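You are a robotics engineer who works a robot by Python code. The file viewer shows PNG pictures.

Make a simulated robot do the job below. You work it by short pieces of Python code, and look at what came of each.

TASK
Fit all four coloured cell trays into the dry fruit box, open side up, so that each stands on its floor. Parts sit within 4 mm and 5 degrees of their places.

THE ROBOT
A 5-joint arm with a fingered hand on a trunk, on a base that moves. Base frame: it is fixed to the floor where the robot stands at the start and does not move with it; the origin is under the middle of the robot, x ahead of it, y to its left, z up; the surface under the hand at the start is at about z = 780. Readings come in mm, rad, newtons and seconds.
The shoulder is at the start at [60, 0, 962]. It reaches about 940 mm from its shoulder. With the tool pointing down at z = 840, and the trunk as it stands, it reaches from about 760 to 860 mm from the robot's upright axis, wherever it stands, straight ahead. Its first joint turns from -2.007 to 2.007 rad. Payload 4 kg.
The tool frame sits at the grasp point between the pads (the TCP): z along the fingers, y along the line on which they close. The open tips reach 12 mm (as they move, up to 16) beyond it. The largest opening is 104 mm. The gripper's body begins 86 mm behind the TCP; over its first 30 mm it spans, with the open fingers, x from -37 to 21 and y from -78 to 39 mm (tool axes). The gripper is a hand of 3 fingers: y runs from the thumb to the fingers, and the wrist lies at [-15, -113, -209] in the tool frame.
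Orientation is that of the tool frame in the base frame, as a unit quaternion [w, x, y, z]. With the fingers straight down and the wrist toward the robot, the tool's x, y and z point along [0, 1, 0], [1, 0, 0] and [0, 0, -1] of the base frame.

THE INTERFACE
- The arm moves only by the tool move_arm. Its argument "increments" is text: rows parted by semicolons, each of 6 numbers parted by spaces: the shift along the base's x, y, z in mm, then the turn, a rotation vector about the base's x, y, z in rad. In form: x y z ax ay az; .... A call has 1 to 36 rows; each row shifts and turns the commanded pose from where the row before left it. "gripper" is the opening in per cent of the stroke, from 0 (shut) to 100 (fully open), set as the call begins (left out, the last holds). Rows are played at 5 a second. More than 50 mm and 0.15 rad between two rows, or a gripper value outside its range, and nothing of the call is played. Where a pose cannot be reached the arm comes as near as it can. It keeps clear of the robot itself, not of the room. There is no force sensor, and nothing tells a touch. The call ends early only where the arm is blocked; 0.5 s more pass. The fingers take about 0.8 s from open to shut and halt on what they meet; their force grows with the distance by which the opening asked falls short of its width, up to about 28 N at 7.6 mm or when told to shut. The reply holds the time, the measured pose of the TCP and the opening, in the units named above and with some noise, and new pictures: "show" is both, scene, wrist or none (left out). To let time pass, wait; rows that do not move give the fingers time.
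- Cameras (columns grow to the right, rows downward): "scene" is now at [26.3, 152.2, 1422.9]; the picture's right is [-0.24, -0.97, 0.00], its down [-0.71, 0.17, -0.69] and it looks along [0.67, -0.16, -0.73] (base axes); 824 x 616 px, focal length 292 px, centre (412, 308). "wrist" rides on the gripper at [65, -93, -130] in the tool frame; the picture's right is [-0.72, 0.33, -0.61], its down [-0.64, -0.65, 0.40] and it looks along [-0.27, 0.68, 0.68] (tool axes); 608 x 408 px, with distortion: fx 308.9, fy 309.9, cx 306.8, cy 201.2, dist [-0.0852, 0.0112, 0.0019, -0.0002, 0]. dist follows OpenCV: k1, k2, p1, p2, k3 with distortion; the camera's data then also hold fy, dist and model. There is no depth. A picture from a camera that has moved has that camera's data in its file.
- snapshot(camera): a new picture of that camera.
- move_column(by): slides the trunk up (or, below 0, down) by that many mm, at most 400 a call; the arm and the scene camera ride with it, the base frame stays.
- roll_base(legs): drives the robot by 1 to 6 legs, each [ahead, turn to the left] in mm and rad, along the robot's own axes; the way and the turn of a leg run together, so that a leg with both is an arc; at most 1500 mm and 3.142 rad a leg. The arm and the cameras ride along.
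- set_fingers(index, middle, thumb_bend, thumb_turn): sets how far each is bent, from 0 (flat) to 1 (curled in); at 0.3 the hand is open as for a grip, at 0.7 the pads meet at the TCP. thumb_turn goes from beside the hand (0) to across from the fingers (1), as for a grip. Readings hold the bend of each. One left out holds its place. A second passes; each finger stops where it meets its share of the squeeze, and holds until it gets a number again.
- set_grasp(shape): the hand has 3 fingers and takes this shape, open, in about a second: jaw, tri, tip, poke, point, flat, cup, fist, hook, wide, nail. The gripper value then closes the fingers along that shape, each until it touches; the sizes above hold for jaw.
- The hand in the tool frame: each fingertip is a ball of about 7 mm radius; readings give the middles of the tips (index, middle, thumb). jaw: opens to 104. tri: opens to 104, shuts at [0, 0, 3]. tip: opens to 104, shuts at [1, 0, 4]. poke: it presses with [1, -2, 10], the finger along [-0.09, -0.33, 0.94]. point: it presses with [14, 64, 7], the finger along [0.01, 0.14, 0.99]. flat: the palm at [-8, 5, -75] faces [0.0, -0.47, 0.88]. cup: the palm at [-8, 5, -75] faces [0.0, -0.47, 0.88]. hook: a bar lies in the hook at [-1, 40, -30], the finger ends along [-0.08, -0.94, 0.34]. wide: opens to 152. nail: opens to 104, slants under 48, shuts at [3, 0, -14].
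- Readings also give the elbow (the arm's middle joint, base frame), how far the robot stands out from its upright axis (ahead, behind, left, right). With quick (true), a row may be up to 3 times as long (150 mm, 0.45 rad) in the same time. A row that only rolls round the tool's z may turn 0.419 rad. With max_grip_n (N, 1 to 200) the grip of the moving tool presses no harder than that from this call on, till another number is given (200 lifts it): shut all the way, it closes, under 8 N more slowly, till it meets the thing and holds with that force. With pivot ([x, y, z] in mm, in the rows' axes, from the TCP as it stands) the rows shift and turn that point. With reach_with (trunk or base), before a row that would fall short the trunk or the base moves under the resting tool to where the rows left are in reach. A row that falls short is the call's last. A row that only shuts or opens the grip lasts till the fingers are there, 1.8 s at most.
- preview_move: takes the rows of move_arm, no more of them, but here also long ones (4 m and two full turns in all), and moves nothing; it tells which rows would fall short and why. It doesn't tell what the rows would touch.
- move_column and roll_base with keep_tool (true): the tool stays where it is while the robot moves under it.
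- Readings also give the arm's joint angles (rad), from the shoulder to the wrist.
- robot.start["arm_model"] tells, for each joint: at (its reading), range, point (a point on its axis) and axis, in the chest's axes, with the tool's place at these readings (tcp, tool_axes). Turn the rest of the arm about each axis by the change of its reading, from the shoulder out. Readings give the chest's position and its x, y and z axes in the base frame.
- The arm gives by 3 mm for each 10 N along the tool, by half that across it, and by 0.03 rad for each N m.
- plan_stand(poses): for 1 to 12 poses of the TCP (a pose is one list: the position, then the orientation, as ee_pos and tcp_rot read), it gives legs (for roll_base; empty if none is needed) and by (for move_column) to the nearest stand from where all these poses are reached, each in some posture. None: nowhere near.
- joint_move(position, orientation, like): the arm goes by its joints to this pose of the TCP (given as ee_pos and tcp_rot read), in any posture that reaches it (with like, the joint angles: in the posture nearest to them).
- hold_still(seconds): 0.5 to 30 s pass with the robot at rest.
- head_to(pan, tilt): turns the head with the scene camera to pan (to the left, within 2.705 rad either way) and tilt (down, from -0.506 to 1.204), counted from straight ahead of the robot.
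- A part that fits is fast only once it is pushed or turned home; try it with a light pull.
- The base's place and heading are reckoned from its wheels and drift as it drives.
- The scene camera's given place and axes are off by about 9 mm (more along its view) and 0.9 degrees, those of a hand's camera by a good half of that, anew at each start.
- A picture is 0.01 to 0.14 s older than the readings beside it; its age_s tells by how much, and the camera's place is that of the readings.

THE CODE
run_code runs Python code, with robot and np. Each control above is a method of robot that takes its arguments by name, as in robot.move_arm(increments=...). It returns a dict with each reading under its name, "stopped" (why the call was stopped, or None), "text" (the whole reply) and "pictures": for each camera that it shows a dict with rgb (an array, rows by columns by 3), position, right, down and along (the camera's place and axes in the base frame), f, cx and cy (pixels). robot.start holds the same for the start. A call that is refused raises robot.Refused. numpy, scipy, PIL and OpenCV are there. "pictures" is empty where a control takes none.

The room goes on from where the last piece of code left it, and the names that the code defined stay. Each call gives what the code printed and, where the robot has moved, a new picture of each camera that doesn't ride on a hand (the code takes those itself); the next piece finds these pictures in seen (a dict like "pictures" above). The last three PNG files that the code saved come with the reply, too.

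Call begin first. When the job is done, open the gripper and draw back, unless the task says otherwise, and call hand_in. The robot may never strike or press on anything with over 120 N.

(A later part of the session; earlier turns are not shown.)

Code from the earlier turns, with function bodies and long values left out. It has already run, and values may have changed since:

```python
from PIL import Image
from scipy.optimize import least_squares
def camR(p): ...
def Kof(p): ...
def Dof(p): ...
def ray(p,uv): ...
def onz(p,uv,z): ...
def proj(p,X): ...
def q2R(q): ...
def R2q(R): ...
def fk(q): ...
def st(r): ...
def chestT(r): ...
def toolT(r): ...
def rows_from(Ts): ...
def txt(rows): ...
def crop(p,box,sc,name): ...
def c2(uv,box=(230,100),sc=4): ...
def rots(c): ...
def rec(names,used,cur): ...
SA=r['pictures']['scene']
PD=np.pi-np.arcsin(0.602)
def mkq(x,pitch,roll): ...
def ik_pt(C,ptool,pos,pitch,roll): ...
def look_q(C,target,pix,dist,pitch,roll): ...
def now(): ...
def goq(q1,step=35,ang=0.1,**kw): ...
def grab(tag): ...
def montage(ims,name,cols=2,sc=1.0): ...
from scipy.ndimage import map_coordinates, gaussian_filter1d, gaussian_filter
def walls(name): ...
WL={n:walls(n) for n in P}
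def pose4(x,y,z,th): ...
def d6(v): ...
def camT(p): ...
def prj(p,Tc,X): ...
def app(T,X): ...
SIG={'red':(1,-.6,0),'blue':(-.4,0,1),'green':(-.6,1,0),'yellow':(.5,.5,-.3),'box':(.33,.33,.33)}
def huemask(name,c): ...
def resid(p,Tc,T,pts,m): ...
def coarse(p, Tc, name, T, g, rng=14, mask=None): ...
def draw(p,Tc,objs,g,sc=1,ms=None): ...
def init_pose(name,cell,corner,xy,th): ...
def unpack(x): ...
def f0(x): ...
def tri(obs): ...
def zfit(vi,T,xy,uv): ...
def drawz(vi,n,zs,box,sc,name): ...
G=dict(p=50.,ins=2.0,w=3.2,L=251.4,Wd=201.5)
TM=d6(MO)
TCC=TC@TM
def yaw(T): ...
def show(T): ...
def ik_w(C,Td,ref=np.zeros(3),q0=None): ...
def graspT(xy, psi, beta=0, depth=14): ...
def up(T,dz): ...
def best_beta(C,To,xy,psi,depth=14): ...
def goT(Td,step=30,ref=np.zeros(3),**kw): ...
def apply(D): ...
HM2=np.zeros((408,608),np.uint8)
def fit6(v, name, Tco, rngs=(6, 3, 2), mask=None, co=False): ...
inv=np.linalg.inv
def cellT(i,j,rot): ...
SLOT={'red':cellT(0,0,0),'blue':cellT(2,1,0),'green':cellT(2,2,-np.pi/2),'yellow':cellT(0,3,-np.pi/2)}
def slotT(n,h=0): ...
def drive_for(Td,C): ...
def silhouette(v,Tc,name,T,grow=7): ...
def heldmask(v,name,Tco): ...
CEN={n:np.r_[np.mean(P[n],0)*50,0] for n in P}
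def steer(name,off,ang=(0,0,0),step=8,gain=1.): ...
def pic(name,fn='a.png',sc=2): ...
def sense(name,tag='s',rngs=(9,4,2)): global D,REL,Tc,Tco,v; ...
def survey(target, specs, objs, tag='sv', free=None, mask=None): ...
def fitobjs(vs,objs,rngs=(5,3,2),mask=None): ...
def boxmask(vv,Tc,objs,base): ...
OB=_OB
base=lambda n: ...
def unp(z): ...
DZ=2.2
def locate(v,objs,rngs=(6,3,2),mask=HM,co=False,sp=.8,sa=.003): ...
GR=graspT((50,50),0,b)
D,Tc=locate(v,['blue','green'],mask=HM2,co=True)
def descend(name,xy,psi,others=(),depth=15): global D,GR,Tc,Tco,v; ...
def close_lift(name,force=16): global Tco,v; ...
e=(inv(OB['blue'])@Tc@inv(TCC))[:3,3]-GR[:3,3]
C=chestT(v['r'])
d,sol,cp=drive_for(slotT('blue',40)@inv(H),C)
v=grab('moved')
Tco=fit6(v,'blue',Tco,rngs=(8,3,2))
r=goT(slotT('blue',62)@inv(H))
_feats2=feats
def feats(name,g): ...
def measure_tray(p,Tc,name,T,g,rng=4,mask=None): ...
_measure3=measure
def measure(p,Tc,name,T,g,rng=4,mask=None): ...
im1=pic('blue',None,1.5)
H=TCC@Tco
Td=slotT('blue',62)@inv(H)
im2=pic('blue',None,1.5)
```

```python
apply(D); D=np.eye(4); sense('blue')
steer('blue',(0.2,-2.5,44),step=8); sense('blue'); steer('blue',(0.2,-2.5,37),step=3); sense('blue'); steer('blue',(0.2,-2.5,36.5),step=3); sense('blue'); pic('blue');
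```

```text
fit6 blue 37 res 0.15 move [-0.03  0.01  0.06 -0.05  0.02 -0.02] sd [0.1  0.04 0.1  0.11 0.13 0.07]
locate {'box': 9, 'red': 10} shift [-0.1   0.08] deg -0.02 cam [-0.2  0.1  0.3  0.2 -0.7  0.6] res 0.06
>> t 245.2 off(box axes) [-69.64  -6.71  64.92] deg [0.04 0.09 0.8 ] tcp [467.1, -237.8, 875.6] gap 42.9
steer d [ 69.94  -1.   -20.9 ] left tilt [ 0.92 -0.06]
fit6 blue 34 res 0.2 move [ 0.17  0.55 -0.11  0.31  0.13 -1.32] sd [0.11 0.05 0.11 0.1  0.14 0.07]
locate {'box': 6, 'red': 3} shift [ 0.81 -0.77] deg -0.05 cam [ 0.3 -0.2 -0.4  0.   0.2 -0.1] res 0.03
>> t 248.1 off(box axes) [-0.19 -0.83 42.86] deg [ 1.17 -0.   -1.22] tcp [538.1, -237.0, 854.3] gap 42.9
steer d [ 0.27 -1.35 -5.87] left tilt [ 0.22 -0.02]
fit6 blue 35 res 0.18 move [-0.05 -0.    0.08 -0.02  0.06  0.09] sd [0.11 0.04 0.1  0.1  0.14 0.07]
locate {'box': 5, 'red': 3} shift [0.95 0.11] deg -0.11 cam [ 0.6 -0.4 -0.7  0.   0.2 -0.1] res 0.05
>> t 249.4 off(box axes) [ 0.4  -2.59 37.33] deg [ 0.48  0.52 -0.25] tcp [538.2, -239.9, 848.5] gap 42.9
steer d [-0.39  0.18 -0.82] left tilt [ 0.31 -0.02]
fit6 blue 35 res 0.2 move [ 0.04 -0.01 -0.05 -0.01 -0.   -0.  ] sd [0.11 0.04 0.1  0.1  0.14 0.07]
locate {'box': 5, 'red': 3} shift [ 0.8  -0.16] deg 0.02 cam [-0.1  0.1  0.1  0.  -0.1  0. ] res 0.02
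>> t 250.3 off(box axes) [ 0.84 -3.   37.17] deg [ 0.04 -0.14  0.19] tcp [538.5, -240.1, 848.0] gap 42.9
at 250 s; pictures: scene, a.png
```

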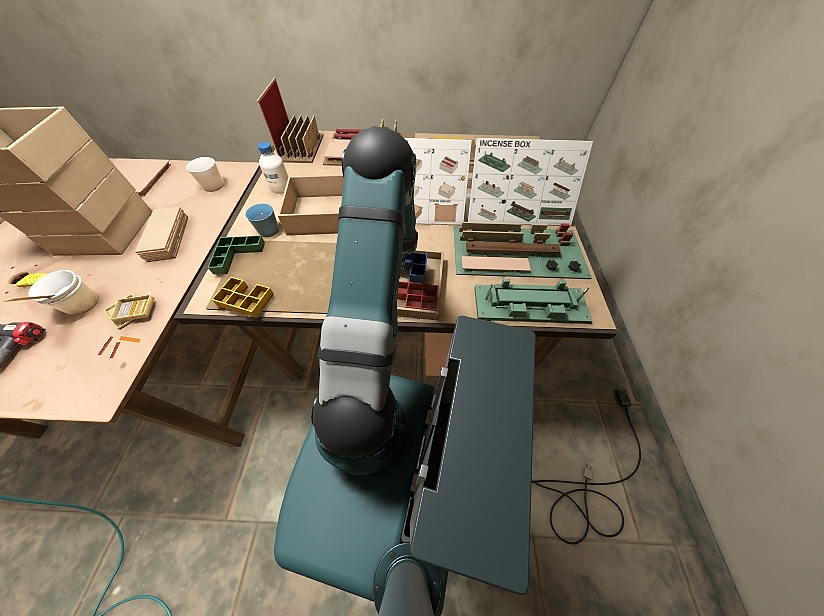

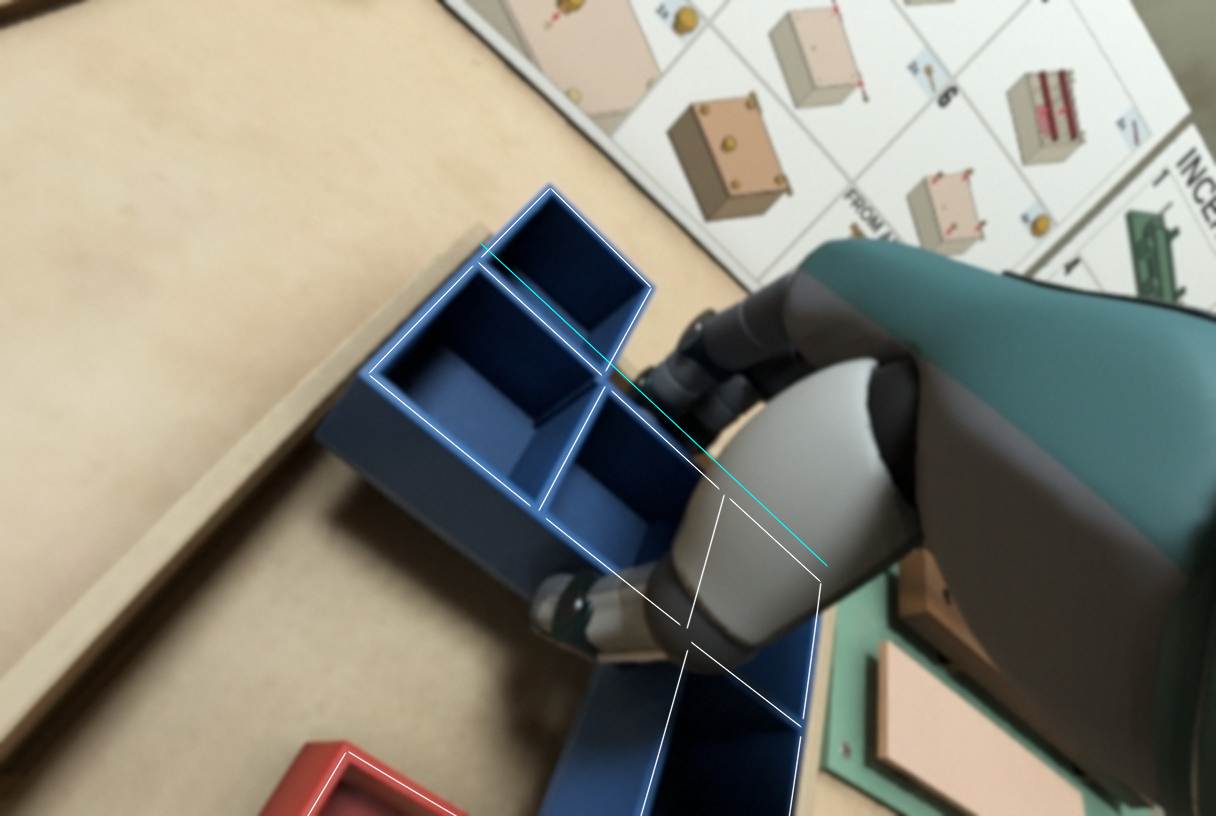

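```python
def nudge(dx,dy,dz,n=1):
    B=D@OB['box']; d=B[:3,:3]@np.array([dx,dy,dz],float)/n
    r=robot.move_arm(increments=txt([np.r_[d,0,0,0]]*n))
    if r['stopped']: print('STOPPED',r['text'])
nudge(-.55,0,-1); sense('blue')
for k in range(3):
    h0=REL[2]; nudge(np.clip((.2-REL[0])*.6,-.4,.4),0,-2.5); sense('blue')
    if h0-REL[2]<1.0 or np.abs(REL[3:5]).max()>1.2: print('held up?'); break
pic('blue');
```

```text
fit6 blue 36 res 0.24 move [-0.16 -0.06 -0.31 -1.21 -0.03  1.45] sd [0.11 0.05 0.11 0.1  0.14 0.07]
locate {'box': 5, 'red': 4} shift [ 1.65 -0.75] deg 0.08 cam [ 0.5 -0.3 -0.6  0.   0.2 -0.1] res 0.04
>> t 251.3 off(box axes) [-0.1  -3.95 35.29] deg [-1.27 -0.07  1.62] tcp [537.8, -240.2, 846.8] gap 41.6
fit6 blue 38 res 0.24 move [ 0.15  0.16  0.07 -0.04  0.15 -0.31] sd [0.11 0.04 0.1  0.1  0.15 0.07]
locate {'box': 5, 'red': 4} shift [-0.28  0.66] deg 0.02 cam [-0.1  0.   0.1 -0.  -0.   0. ] res 0.01
>> t 252.4 off(box axes) [ 0.13 -3.86 33.24] deg [-1.22  0.03  1.29] tcp [538.3, -238.1, 844.9] gap 41.5
held up?
at 252 s; pictures: scene, a.png
```

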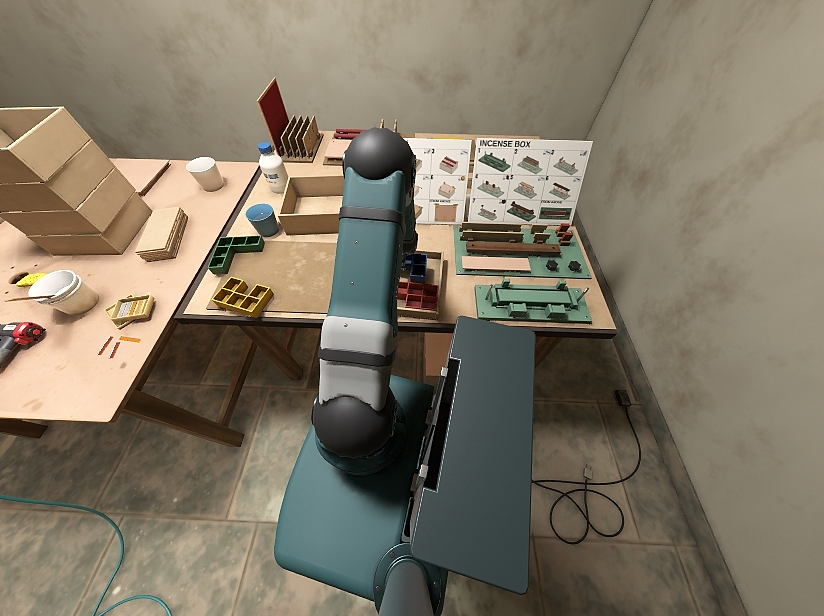

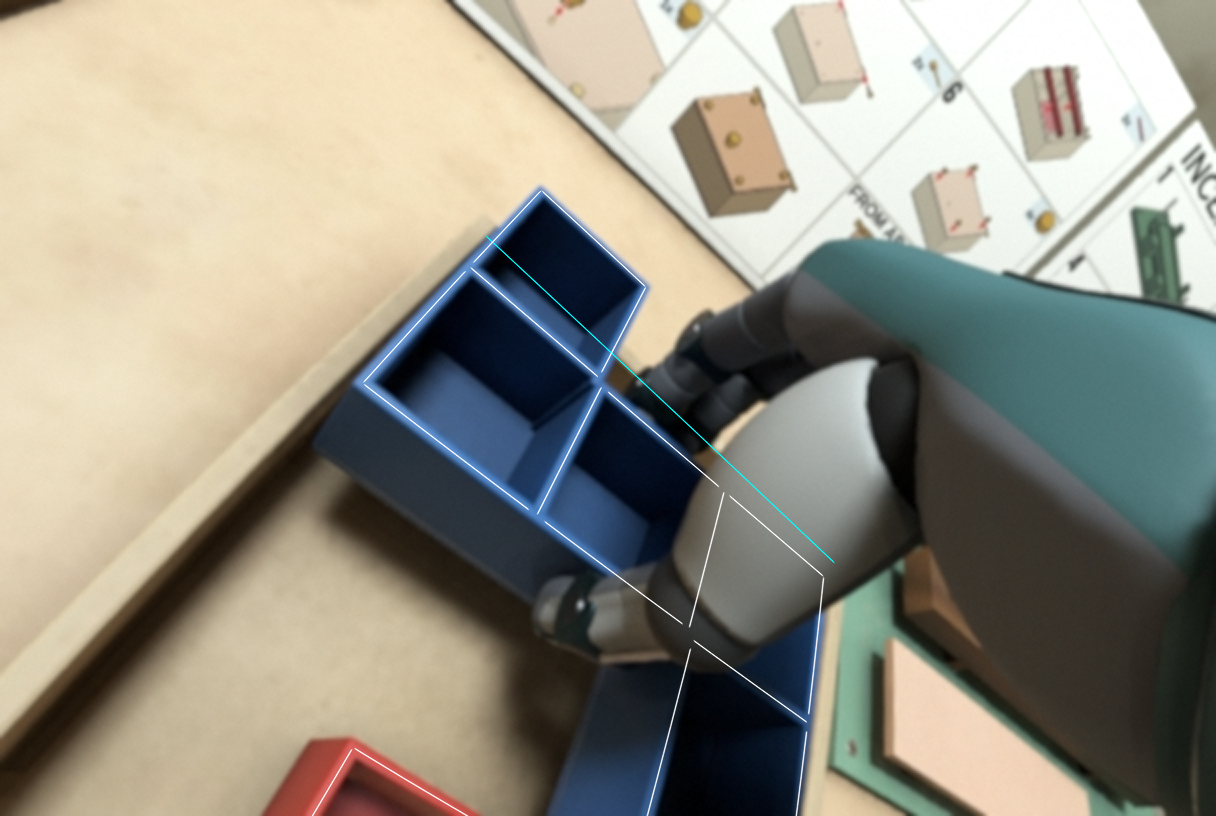

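```python
for k in range(3):
    h0=REL[2]; nudge(np.clip((.2-REL[0])*.6,-.4,.4),0,-3); sense('blue')
    if h0-REL[2]<1.5 or np.abs(REL[3:5]).max()>2: print('held up?'); break
else:
    steer('blue',(0.1,-2,14),ang=(0,0,.4),step=3); sense('blue')
pic('blue');
```

```text
fit6 blue 38 res 0.23 move [ 0.12  0.63  0.05  0.01  0.03 -1.42] sd [0.11 0.04 0.1  0.1  0.14 0.07]
locate {'box': 5, 'red': 3} shift [ 0.35 -0.9 ] deg 0.03 cam [ 0.3 -0.2 -0.3  0.   0.1 -0.1] res 0.03
>> t 253.4 off(box axes) [ 0.37 -3.27 29.67] deg [-1.16  0.13 -0.16] tcp [538.1, -239.1, 841.2] gap 41.4
fit6 blue 38 res 0.2 move [-0.04  0.03  0.05  0.01 -0.03  0.01] sd [0.11 0.04 0.1  0.1  0.13 0.06]
locate {'box': 8, 'red': 3} shift [2.12 0.71] deg -0.0 cam [ 0.2 -0.1 -0.2  0.6  0.1  0.5] res 0.04
>> t 254.4 off(box axes) [ 0.48 -3.14 27.19] deg [-1.12  0.07 -0.08] tcp [537.6, -239.4, 840.0] gap 41.4
fit6 blue 39 res 0.2 move [-0.04 -0.37  0.1  -0.1   0.15  0.86] sd [0.11 0.04 0.1  0.1  0.14 0.07]
locate {'box': 9, 'red': 4} shift [ 0.86 -0.27] deg 0.04 cam [ 0.7 -0.4 -0.8 -0.1  0.5 -0.3] res 0.03
>> t 255.4 off(box axes) [-0.5  -3.78 23.63] deg [-1.25  0.22  0.76] tcp [536.7, -238.9, 834.6] gap 41.7
steer d [ 0.66  1.58 -9.62] left tilt [-0.88  0.07]
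fit6 blue 39 res 0.2 move [-0.01  0.05 -0.27 -0.12 -0.36 -0.3 ] sd [0.11 0.04 0.1  0.1  0.15 0.07]
locate {'box': 8, 'red': 3} shift [-0.3  -0.38] deg -0.19 cam [ 0.3 -0.2 -0.3  0.3  0.1  0.2] res 0.02
>> t 257.0 off(box axes) [ 0.53 -1.39 13.65] deg [-1.07 -0.67  0.31] tcp [537.2, -237.4, 826.3] gap 41.6
at 257 s; pictures: scene, a.png
```

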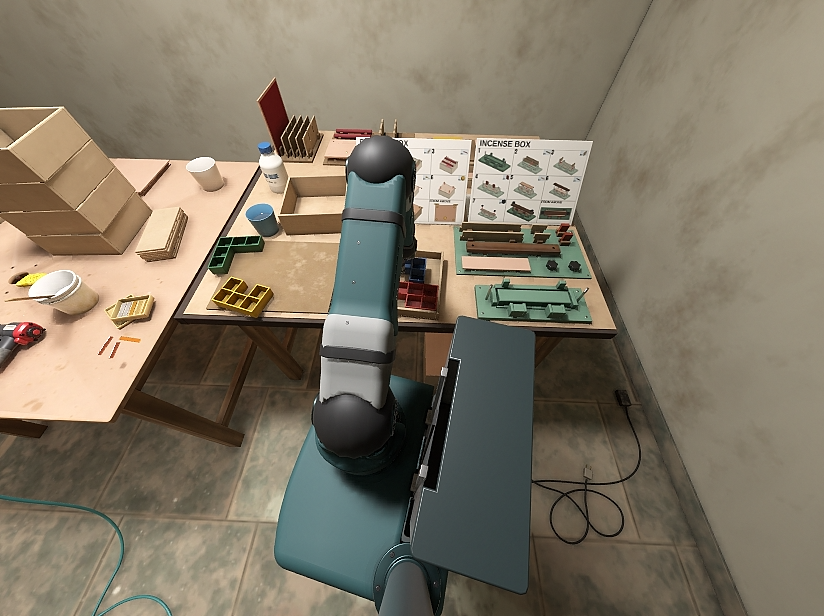

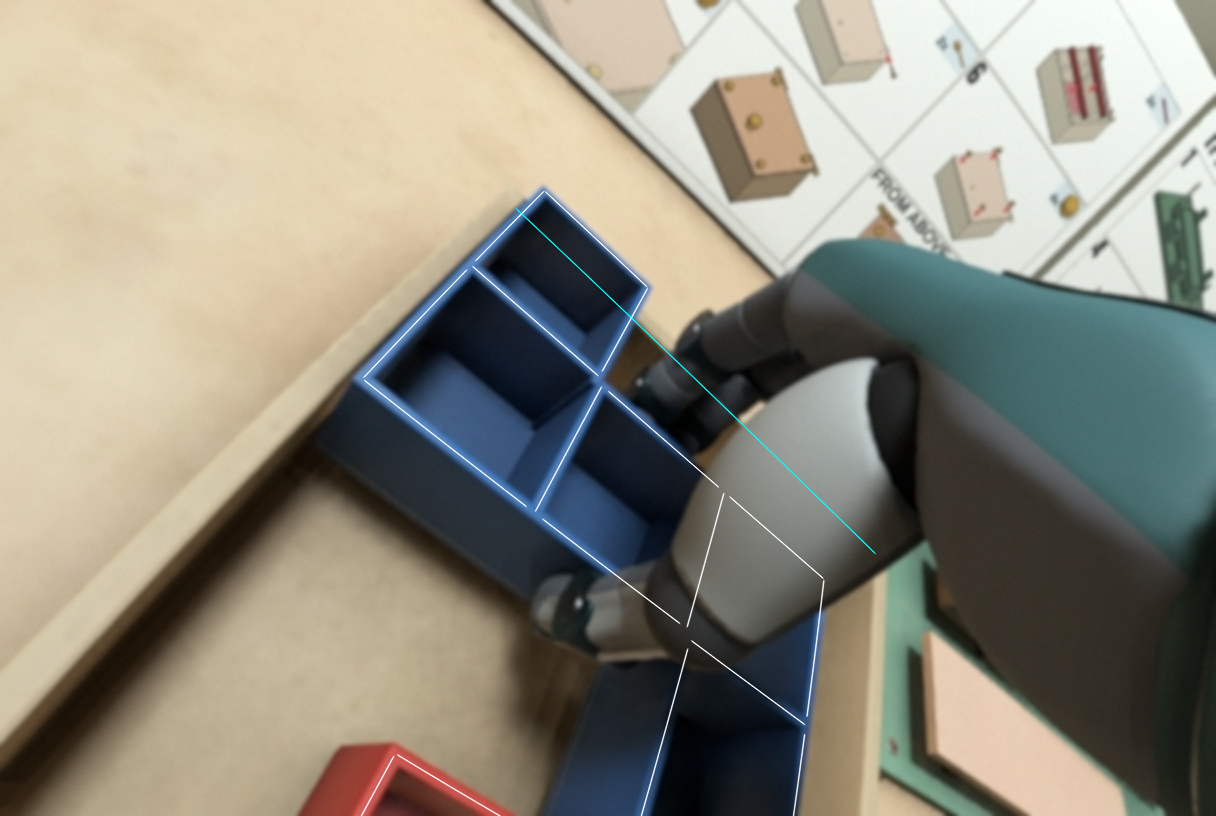

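```python
nudge(-.3,.8,-9,3); sense('blue')
nudge(np.clip(-REL[0]*.8,-.6,.6),np.clip(-REL[1]*.8,-1,1),-(REL[2]-1.5),2); sense('blue')
nudge(np.clip(-REL[0]*.8,-.6,.6),np.clip(-REL[1]*.8,-1,1),-(REL[2]+.3),1); sense('blue')
nudge(0,0,-.8); sense('blue')
pic('blue');
```

```text
fit6 blue 39 res 0.17 move [ 0.   -0.03 -0.02 -0.05  0.01 -0.04] sd [0.11 0.04 0.1  0.1  0.16 0.07]
locate {'box': 9, 'red': 2} shift [1.09 0.06] deg -0.22 cam [-0.5  0.3  0.5  0.3 -1.6  1.2] res 0.04
>> t 258.6 off(box axes) [ 0.69 -0.11  4.95] deg [-0.94 -0.63  0.38] tcp [538.6, -235.5, 817.2] gap 41.6
fit6 blue 38 res 0.16 move [ 0.06 -0.26  0.08  1.03  0.25  0.07] sd [0.12 0.04 0.11 0.1  0.16 0.06]
locate {'box': 9, 'red': 2} shift [ 2.   -0.25] deg -0.11 cam [-0.4  0.2  0.4  0.1 -1.4  0.9] res 0.02
>> t 259.8 off(box axes) [-0.32  0.11  1.78] deg [ 0.13 -0.34  0.41] tcp [536.5, -236.3, 813.1] gap 41.6
fit6 blue 37 res 0.16 move [ 0.13 -0.08  0.27  0.11  0.27  0.  ] sd [0.13 0.04 0.11 0.1  0.17 0.06]
locate {'box': 9, 'red': 2} shift [0.47 0.12] deg -0.19 cam [-0.2  0.2  0.3  0.8 -0.2  0.9] res 0.03
>> t 260.7 off(box axes) [-0.2   0.13  1.09] deg [0.1  0.04 0.42] tcp [537.3, -236.7, 812.9] gap 41.6
fit6 blue 38 res 0.15 move [-0.09 -0.23 -0.01  0.08  0.12 -0.1 ] sd [0.12 0.04 0.1  0.1  0.14 0.07]
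locate {'box': 9, 'red': 2} shift [0.54 0.1 ] deg -0.17 cam [-0.2  0.1  0.2  0.5 -0.4  0.7] res 0.03
>> t 261.7 off(box axes) [-0.27  0.15  1.09] deg [0.14 0.13 0.38] tcp [537.4, -236.4, 812.9] gap 41.2
at 262 s; pictures: scene, a.png
```

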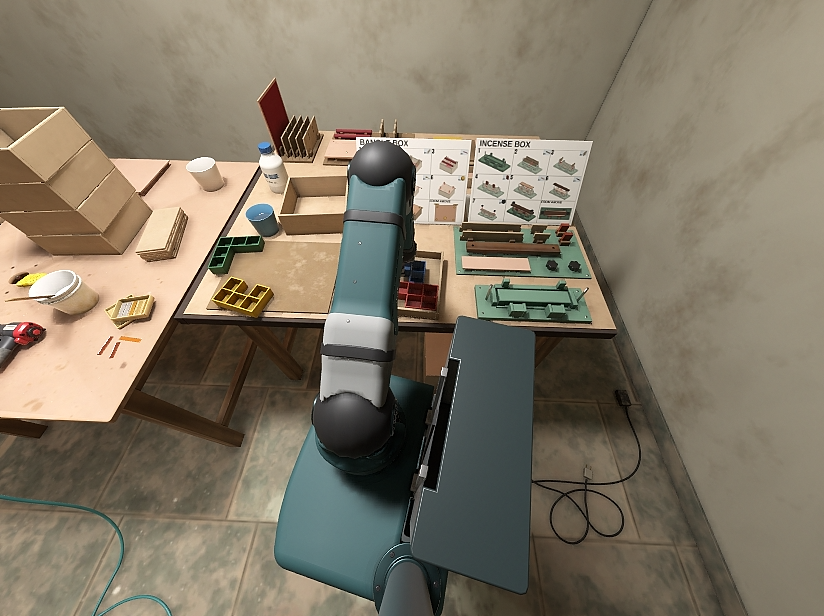

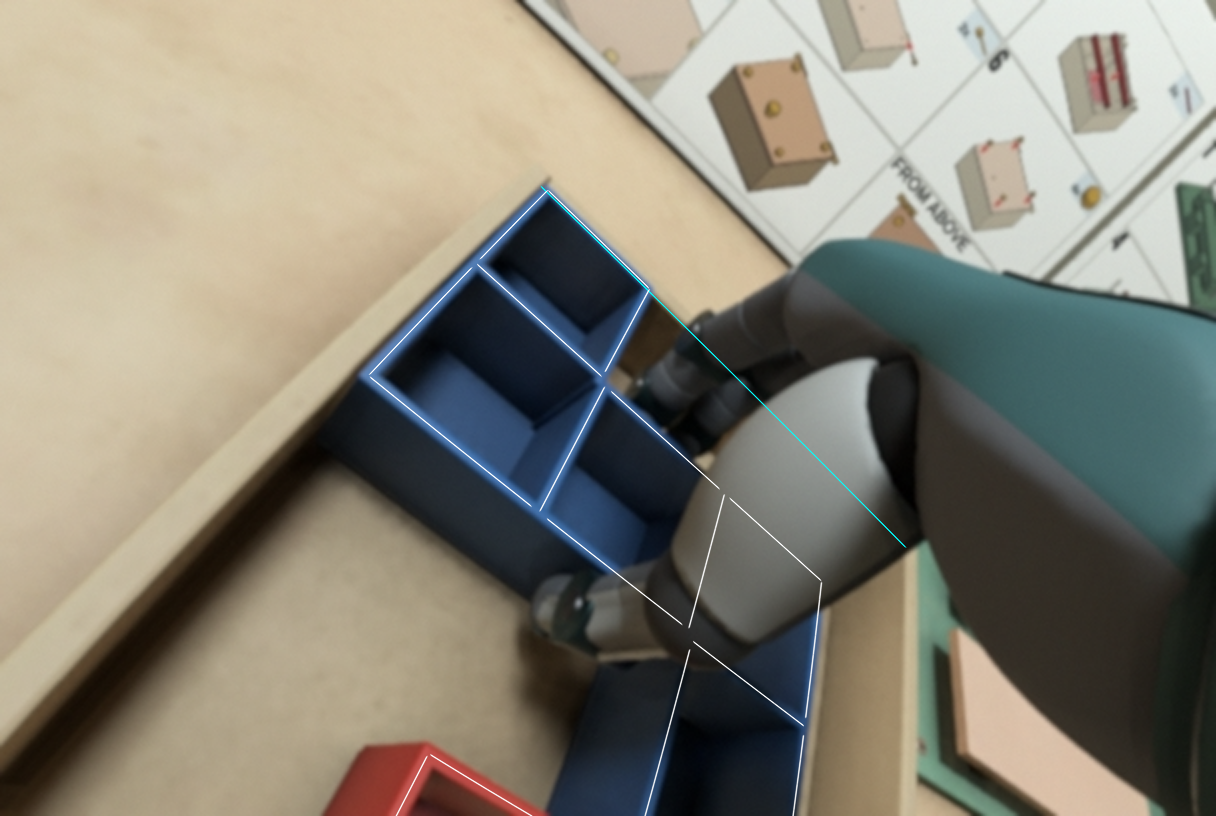

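```python
steer('blue',(0,0.1,REL[2]+.9),ang=(REL[3],REL[4],0.12)); sense('blue')
apply(D); OB['blue']=slotT('blue')
r=robot.move_arm(increments='0 0 0 0 0 0;0 0 0 0 0 0',gripper=60); print(r['finger_gap'])
r=robot.move_arm(increments='0 0 10 0 0 0;0 0 20 0 0 0;0 0 30 0 0 0;0 0 30 0 0 0')
PLACED=['red','blue']
def fitobjs(vs,objs,rngs=(5,3,2),mask=None):
    mask=HM2 if mask is None else mask
    z=np.zeros(4*len(objs)+6*len(vs)); no=4*len(objs); F={n:feats(n,G)[0] for n in objs}
    def To(z,i):
        n=objs[i]; c=CEN.get(n,np.zeros(3)); A=pose4(*c,0); a=z[4*i:4*i+4]; return OB[n]@A@pose4(*a)@inv(A)
    def Tv(z,k): return camT(vs[k])@TM@d6(z[no+6*k:no+6*k+6])
    for rg in rngs:
        M=[(k,i,measure(vs[k],Tv(z,k),n,To(z,i),G,rng=rg,mask=mask if n!='box' else boxmask(vs[k],Tv(z,k),{a:To(z,j) for j,a in enumerate(objs) if a in PLACED},mask))) for k in range(len(vs)) for i,n in enumerate(objs)]
        def f(z):
            TV=[Tv(z,k) for k in range(len(vs))]; TO=[To(z,i) for i in range(len(objs))]; d=z[no:].reshape(-1,6); a=z[:no].reshape(-1,4)
            return np.concatenate([resid(vs[k],TV[k],TO[i],F[objs[i]],m)/.25 for k,i,m in M]+[(d[:,:3]/.8).ravel(),(d[:,3:]/.003).ravel(),(a/[20,20,2,.1]).ravel()])
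        s=least_squares(f,z,loss='soft_l1',x_scale='jac'); z=s.x
    print('n',[(k,objs[i],len(m)) for k,i,m in M],'res',np.median(np.abs(s.fun))*.25)
    new={n:To(z,i) for i,n in enumerate(objs)}
    if 'box' in objs:
        B=new['box']
        for n in objs:
            if n in PLACED:
                S=up(B@SLOT[n],DZ); e=B[:3,:3].T@(app(new[n],CEN[n])[0]-app(S,CEN[n])[0]); print(n,'off',e.round(2),'yaw',np.degrees(yaw(inv(S)@new[n])).round(2))
    return new,[Tv(z,k) for k in range(len(vs))]
vs=survey(OB['box'][:3,3]+[0,0,0],[(np.pi,-.5,(160,190),290),(np.pi,-2.1,(160,190),290),(np.pi,1.1,(160,190),290)],None)
new,TV=fitobjs(vs,['box','red','blue']); print(show(new['box']),show(OB['box']))
montage([draw(a,b,new,G,1.5) for a,b in zip(vs,TV)],'m.png')
```

```text
steer d [ 0.26 -0.14  0.9 ] left tilt [ 0.18 -0.01]
fit6 blue 38 res 0.15 move [-0.02  0.22 -0.12 -0.28 -0.11  0.03] sd [0.11 0.04 0.1  0.1  0.14 0.06]
locate {'box': 8, 'red': 1} shift [ 1.6 -0.7] deg -0.07 cam [ 0.2 -0.1 -0.2 -0.1  0.6 -0.5] res 0.04
>> t 262.7 off(box axes) [0.05 0.12 1.  ] deg [ 0.18 -0.01 -0.16] tcp [537.6, -236.6, 813.1] gap 40.8
64.6
n [(0, 'box', 22), (0, 'red', 75), (0, 'blue', 80), (1, 'box', 38), (1, 'red', 75), (1, 'blue', 65), (2, 'box', 38), (2, 'red', 69), (2, 'blue', 71)] res 0.07848874234507089
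red off [ 0.2  -0.99  0.36] yaw -0.24
blue off [ 0.48 -0.19  0.42] yaw -0.07
[ 485.218 -258.546  822.549    0.       0.      -4.401] [ 486.11  -258.531  822.46     0.       0.      -4.221]
at 284 s; pictures: scene, m.png
```

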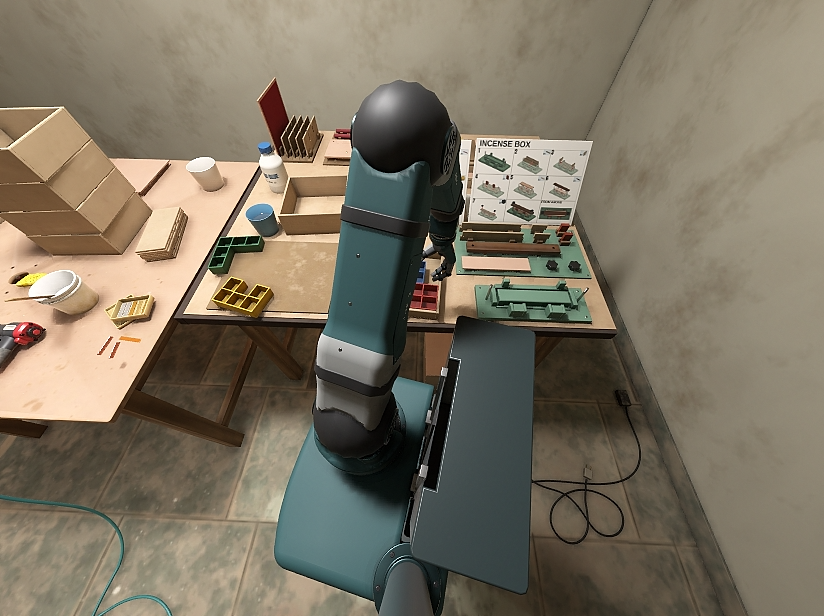

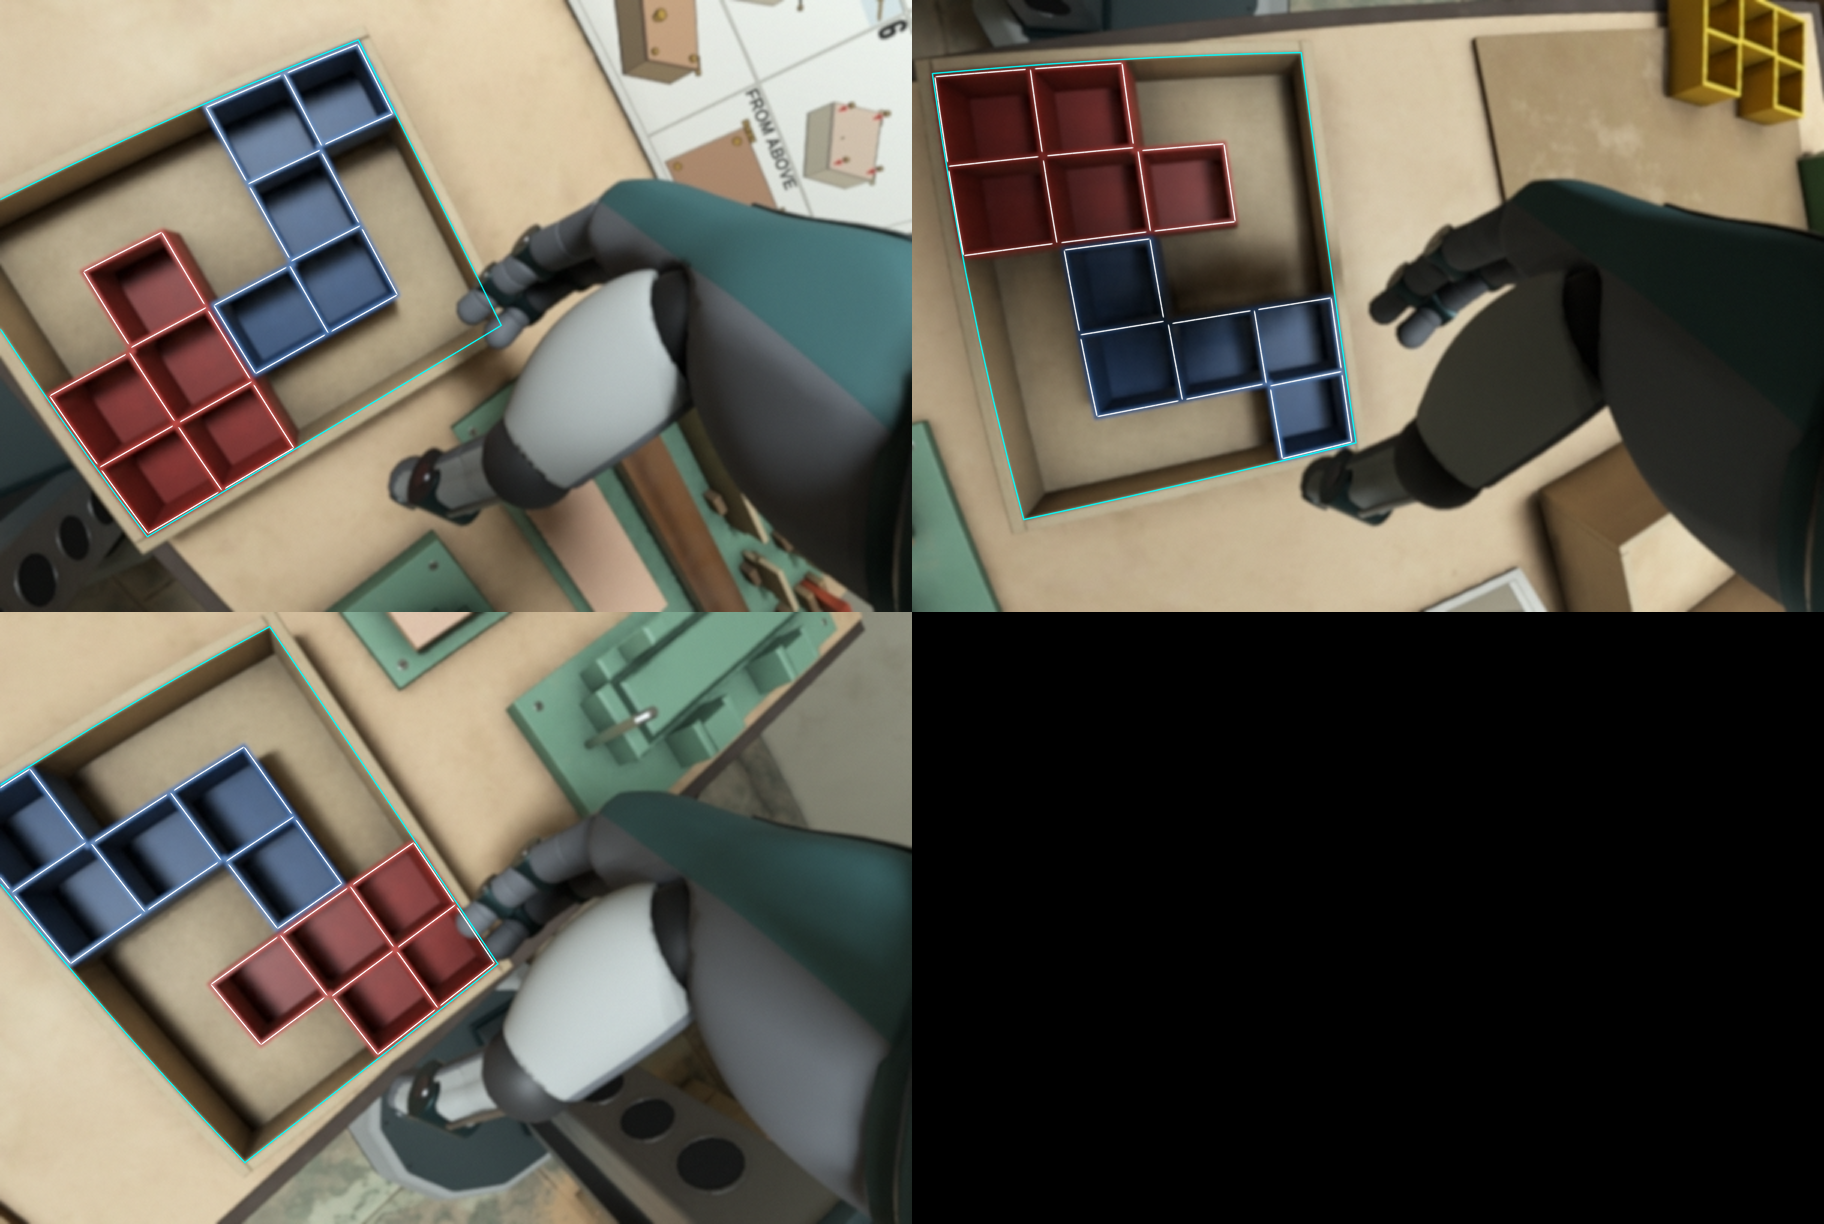

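```python
DZ=2.6
Dd=new['box']@inv(OB['box']); Dd[2,3]=0
for n in ('green','yellow'): OB[n]=Dd@OB[n]
for n in new: OB[n]=new[n]
print({n:show(T).round(1) for n,T in OB.items()})
print('legs',onz(SA,[(497,397),(430,362)],0))
r=now(); C=chestT(r)
q,ok=ik_pt(C,np.zeros(3),np.array([450,-150,980.]),PD,0); r=goq(q,gripper=68)
r=robot.roll_base(legs=[[-80,0]]); st(r); C=chestT(r)
b=best_beta(C,OB['yellow'],(3.7,50),np.pi/2,15); GR=graspT((3.7,50),np.pi/2,b,15); print(np.degrees(b),ik_w(C,OB['yellow']@GR))
print('place',drive_for(slotT('yellow',30)@GR,C))
r=goT(up(OB['yellow']@GR,150)); r=goT(up(OB['yellow']@GR,80))
v=grab('pre'); D,Tc=locate(v,['yellow','green'],mask=HM2,co=True)
Image.fromarray(draw(v,Tc,{n:D@T for n,T in OB.items()},G,2)).save('a.png')
```

```text
{'box': array([ 485.2, -258.5,  822.5,    0. ,    0. ,   -4.4]), 'green': array([529. , 312.9, 825.6,   0. ,   0. ,   6.9]), 'yellow': array([349.6, 237.6, 825.7,   0. ,   0. , -15.3]), 'red': array([ 379.7, -326.5,  825.1,    0. ,    0. ,   -4.6]), 'blue': array([ 483.7, -283.6,  825.2,    0. ,    0. ,   -4.5])}
legs [[384.716 350.725   0.   ]
 [ 38.711 534.462   0.   ]]
{'time': 290.0, 'stopped': None, 'ee_pos': [433.5, -230.6, 980.1], 'tcp_rot': [0.0, 0.676, 0.737, -0.002], 'finger_gap': 72.2, 'joint angles': [1.274, 0.372, 0.0, 2.182, 0.0, -0.054, 0.0], 'robot x, y, heading': [-73.0, -344.9, 1.36], 'chest position': [-75.9, -347.6, 1160.8]}
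-16.945858611441533 (array([ 0.425,  1.177,  0.   ,  1.228,  0.   ,  0.034, -0.469]), True, array([0., 0.]))
place (np.float64(325.6525557417903), (array([ 1.805,  0.733,  0.   ,  2.209,  0.   , -0.502, -0.468]), True, array([ 0., -0.])), array([  -7.708,  -29.177, 1160.8  ]))
locate {'yellow': 64, 'green': 1} shift [ 0.7  -0.13] deg 0.12 cam [ 0.4 -0.1 -0.3 -0.5 -0.2 -0.7] res 0.05
at 298 s; pictures: scene, a.png
```

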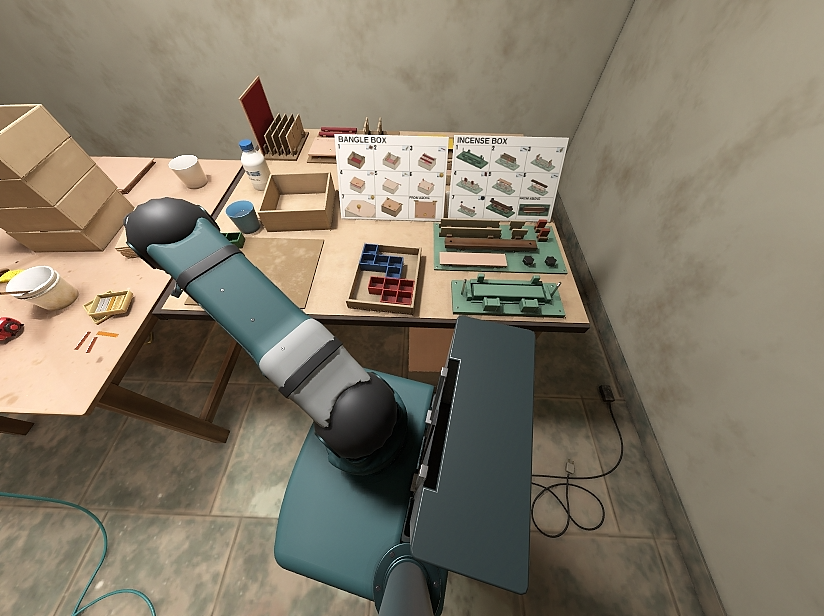

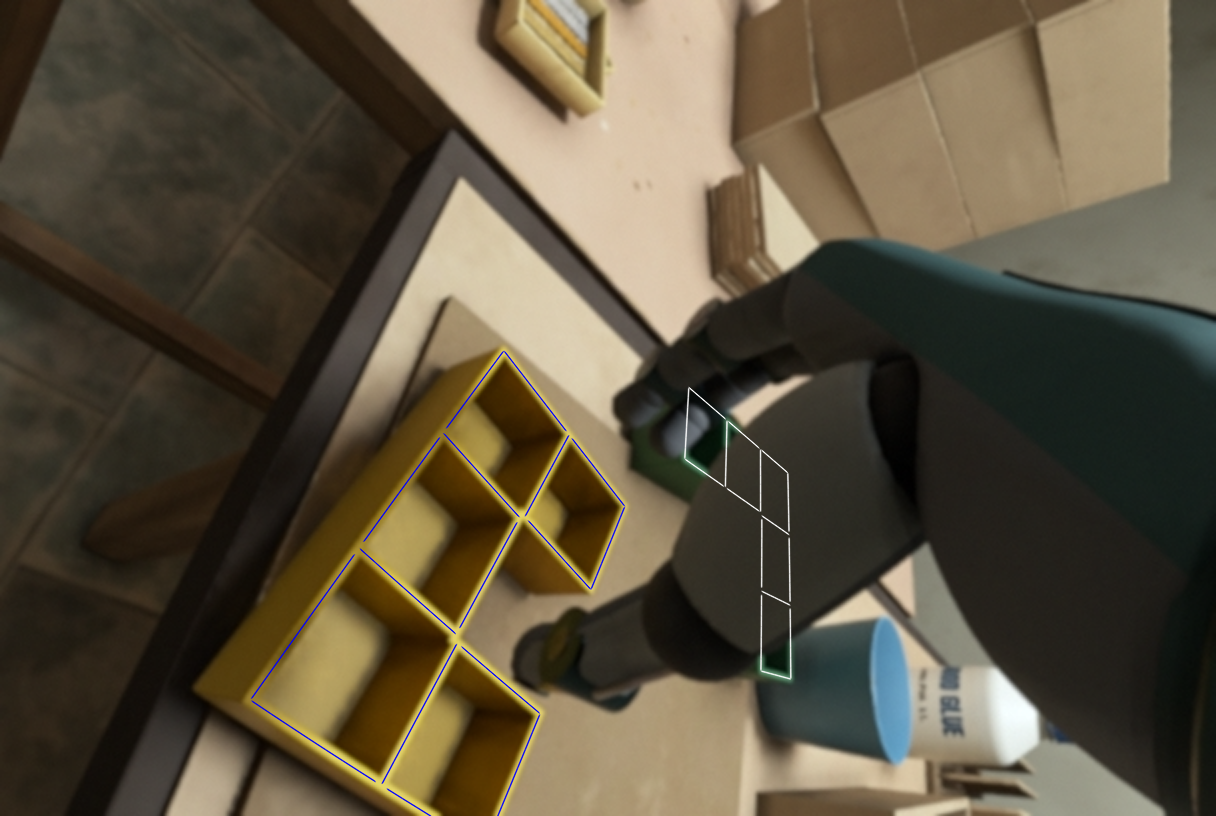

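```python
apply(D)
descend('yellow',(3.5,50),np.pi/2,[])
e=(inv(OB['yellow'])@Tc@inv(TCC))[:3,3]-GR[:3,3]; print(e, v['r']['finger_gap'],v['r']['fingertips'])
```

```text
beta -17.058148687707067
locate {'yellow': 28} shift [-1.13  0.16] deg 0.02 cam [-0.1  0.   0.1 -0.5 -1.5 -0.3] res 0.02
tool in tray [  5.593  51.978  25.378 179.749  17.169 179.774] [  1.326  50.    -12.006 180.     17.058 180.   ]
locate {'yellow': 11} shift [-0.53  0.03] deg -0.18 cam [-0.6  0.1  0.4  1.3  1.8  1.3] res 0.07
tool in tray [  1.883  50.665 -10.904 179.581  17.081 179.885] [  1.326  50.    -12.006 180.     17.058 180.   ]
fit6 yellow 13 res 1.1 move [ 1.2   0.12 -0.49 -0.77  1.23  0.79] sd [0.6  0.17 0.32 0.32 0.44 0.34]
[0.557 0.665 1.102] 72.2 [[5.8, 41.9, 5.4], [-11.4, 43.1, 3.9], [0.1, -43.9, 2.3]]
at 304 s; pictures: scene, m.png
```

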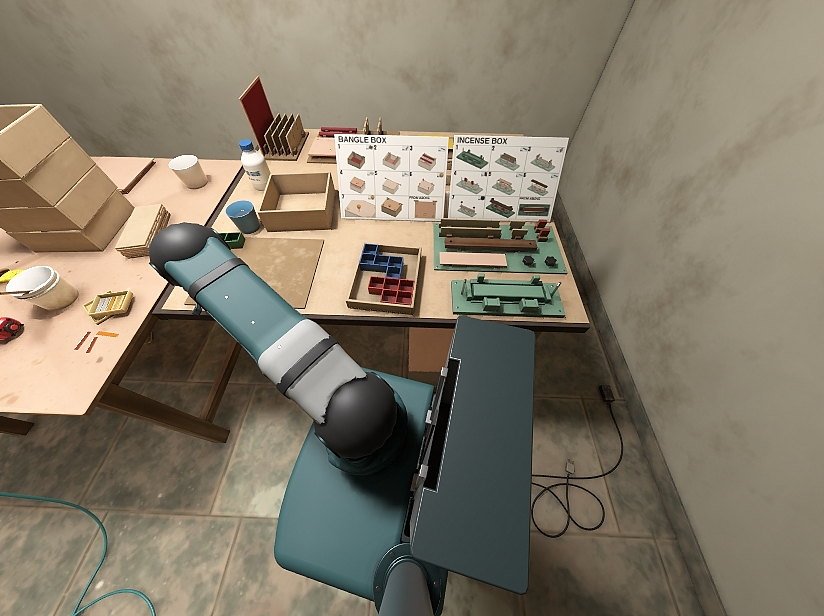

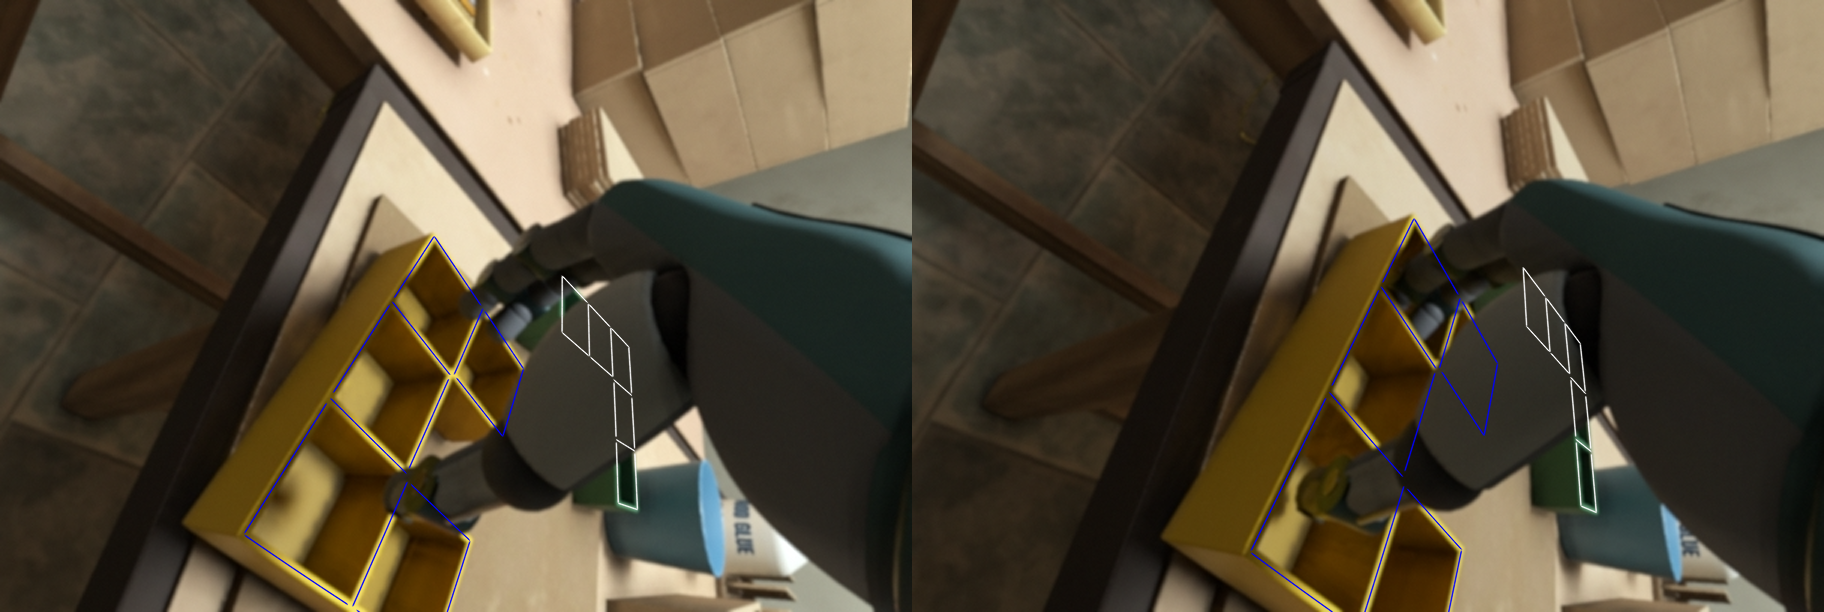

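```python
im=np.clip(v['rgb'].astype(float)*1.6,0,255).astype(np.uint8); crop(im,(150,120,400,408),4.5,'a.png')
def huemask(name,c):
    R,Gc,B=c
    return {'red':R>1.3*Gc and R>1.3*B and abs(Gc-B)<.3*R,'blue':B>1.2*R and B>1.08*Gc,'green':Gc>1.13*R and Gc>1.03*B,'yellow':R>1.45*B and Gc>.72*R and R>55,'box':R>B*1.1 and R>70 and Gc>.8*R and R>=Gc*.98}[name]
T1=fit6(v,'yellow',inv(Tc)@OB['yellow'],rngs=(3,2,2))
m=measure(v,np.eye(4),'yellow',T1,G,rng=2,mask=HM2); print(np.c_[m[:,:3],m[:,5],resid(v,np.eye(4),T1,feats('yellow',G)[0],m)].round(2))
```

```text
fit6 yellow 12 res 0.12 move [-0.23 -0.14  0.11 -0.18  0.06 -0.1 ] sd [0.32 0.16 0.26 0.15 0.15 0.15]
[[ 31.   309.04 383.49   3.86  -0.02]
 [ 32.   314.06 367.26   4.1   -0.01]
 [ 38.   295.76 281.64   3.55   0.01]
 [ 46.   251.66 387.18   3.06   0.03]
 [ 47.   263.32 395.77   3.23  -0.03]
 [ 60.   330.95 151.48   3.96   0.06]
 [ 61.   327.92 157.9    4.23   0.17]
 [ 62.   324.12 164.4    4.19  -0.38]
 [ 68.   360.34 393.12   4.21   0.02]
 [ 69.   363.1  379.72   4.37   0.  ]
 [ 70.   360.2  359.83   3.6    0.03]
 [ 71.   354.72 353.58   3.47  -0.04]]
at 304 s; pictures: a.png
```

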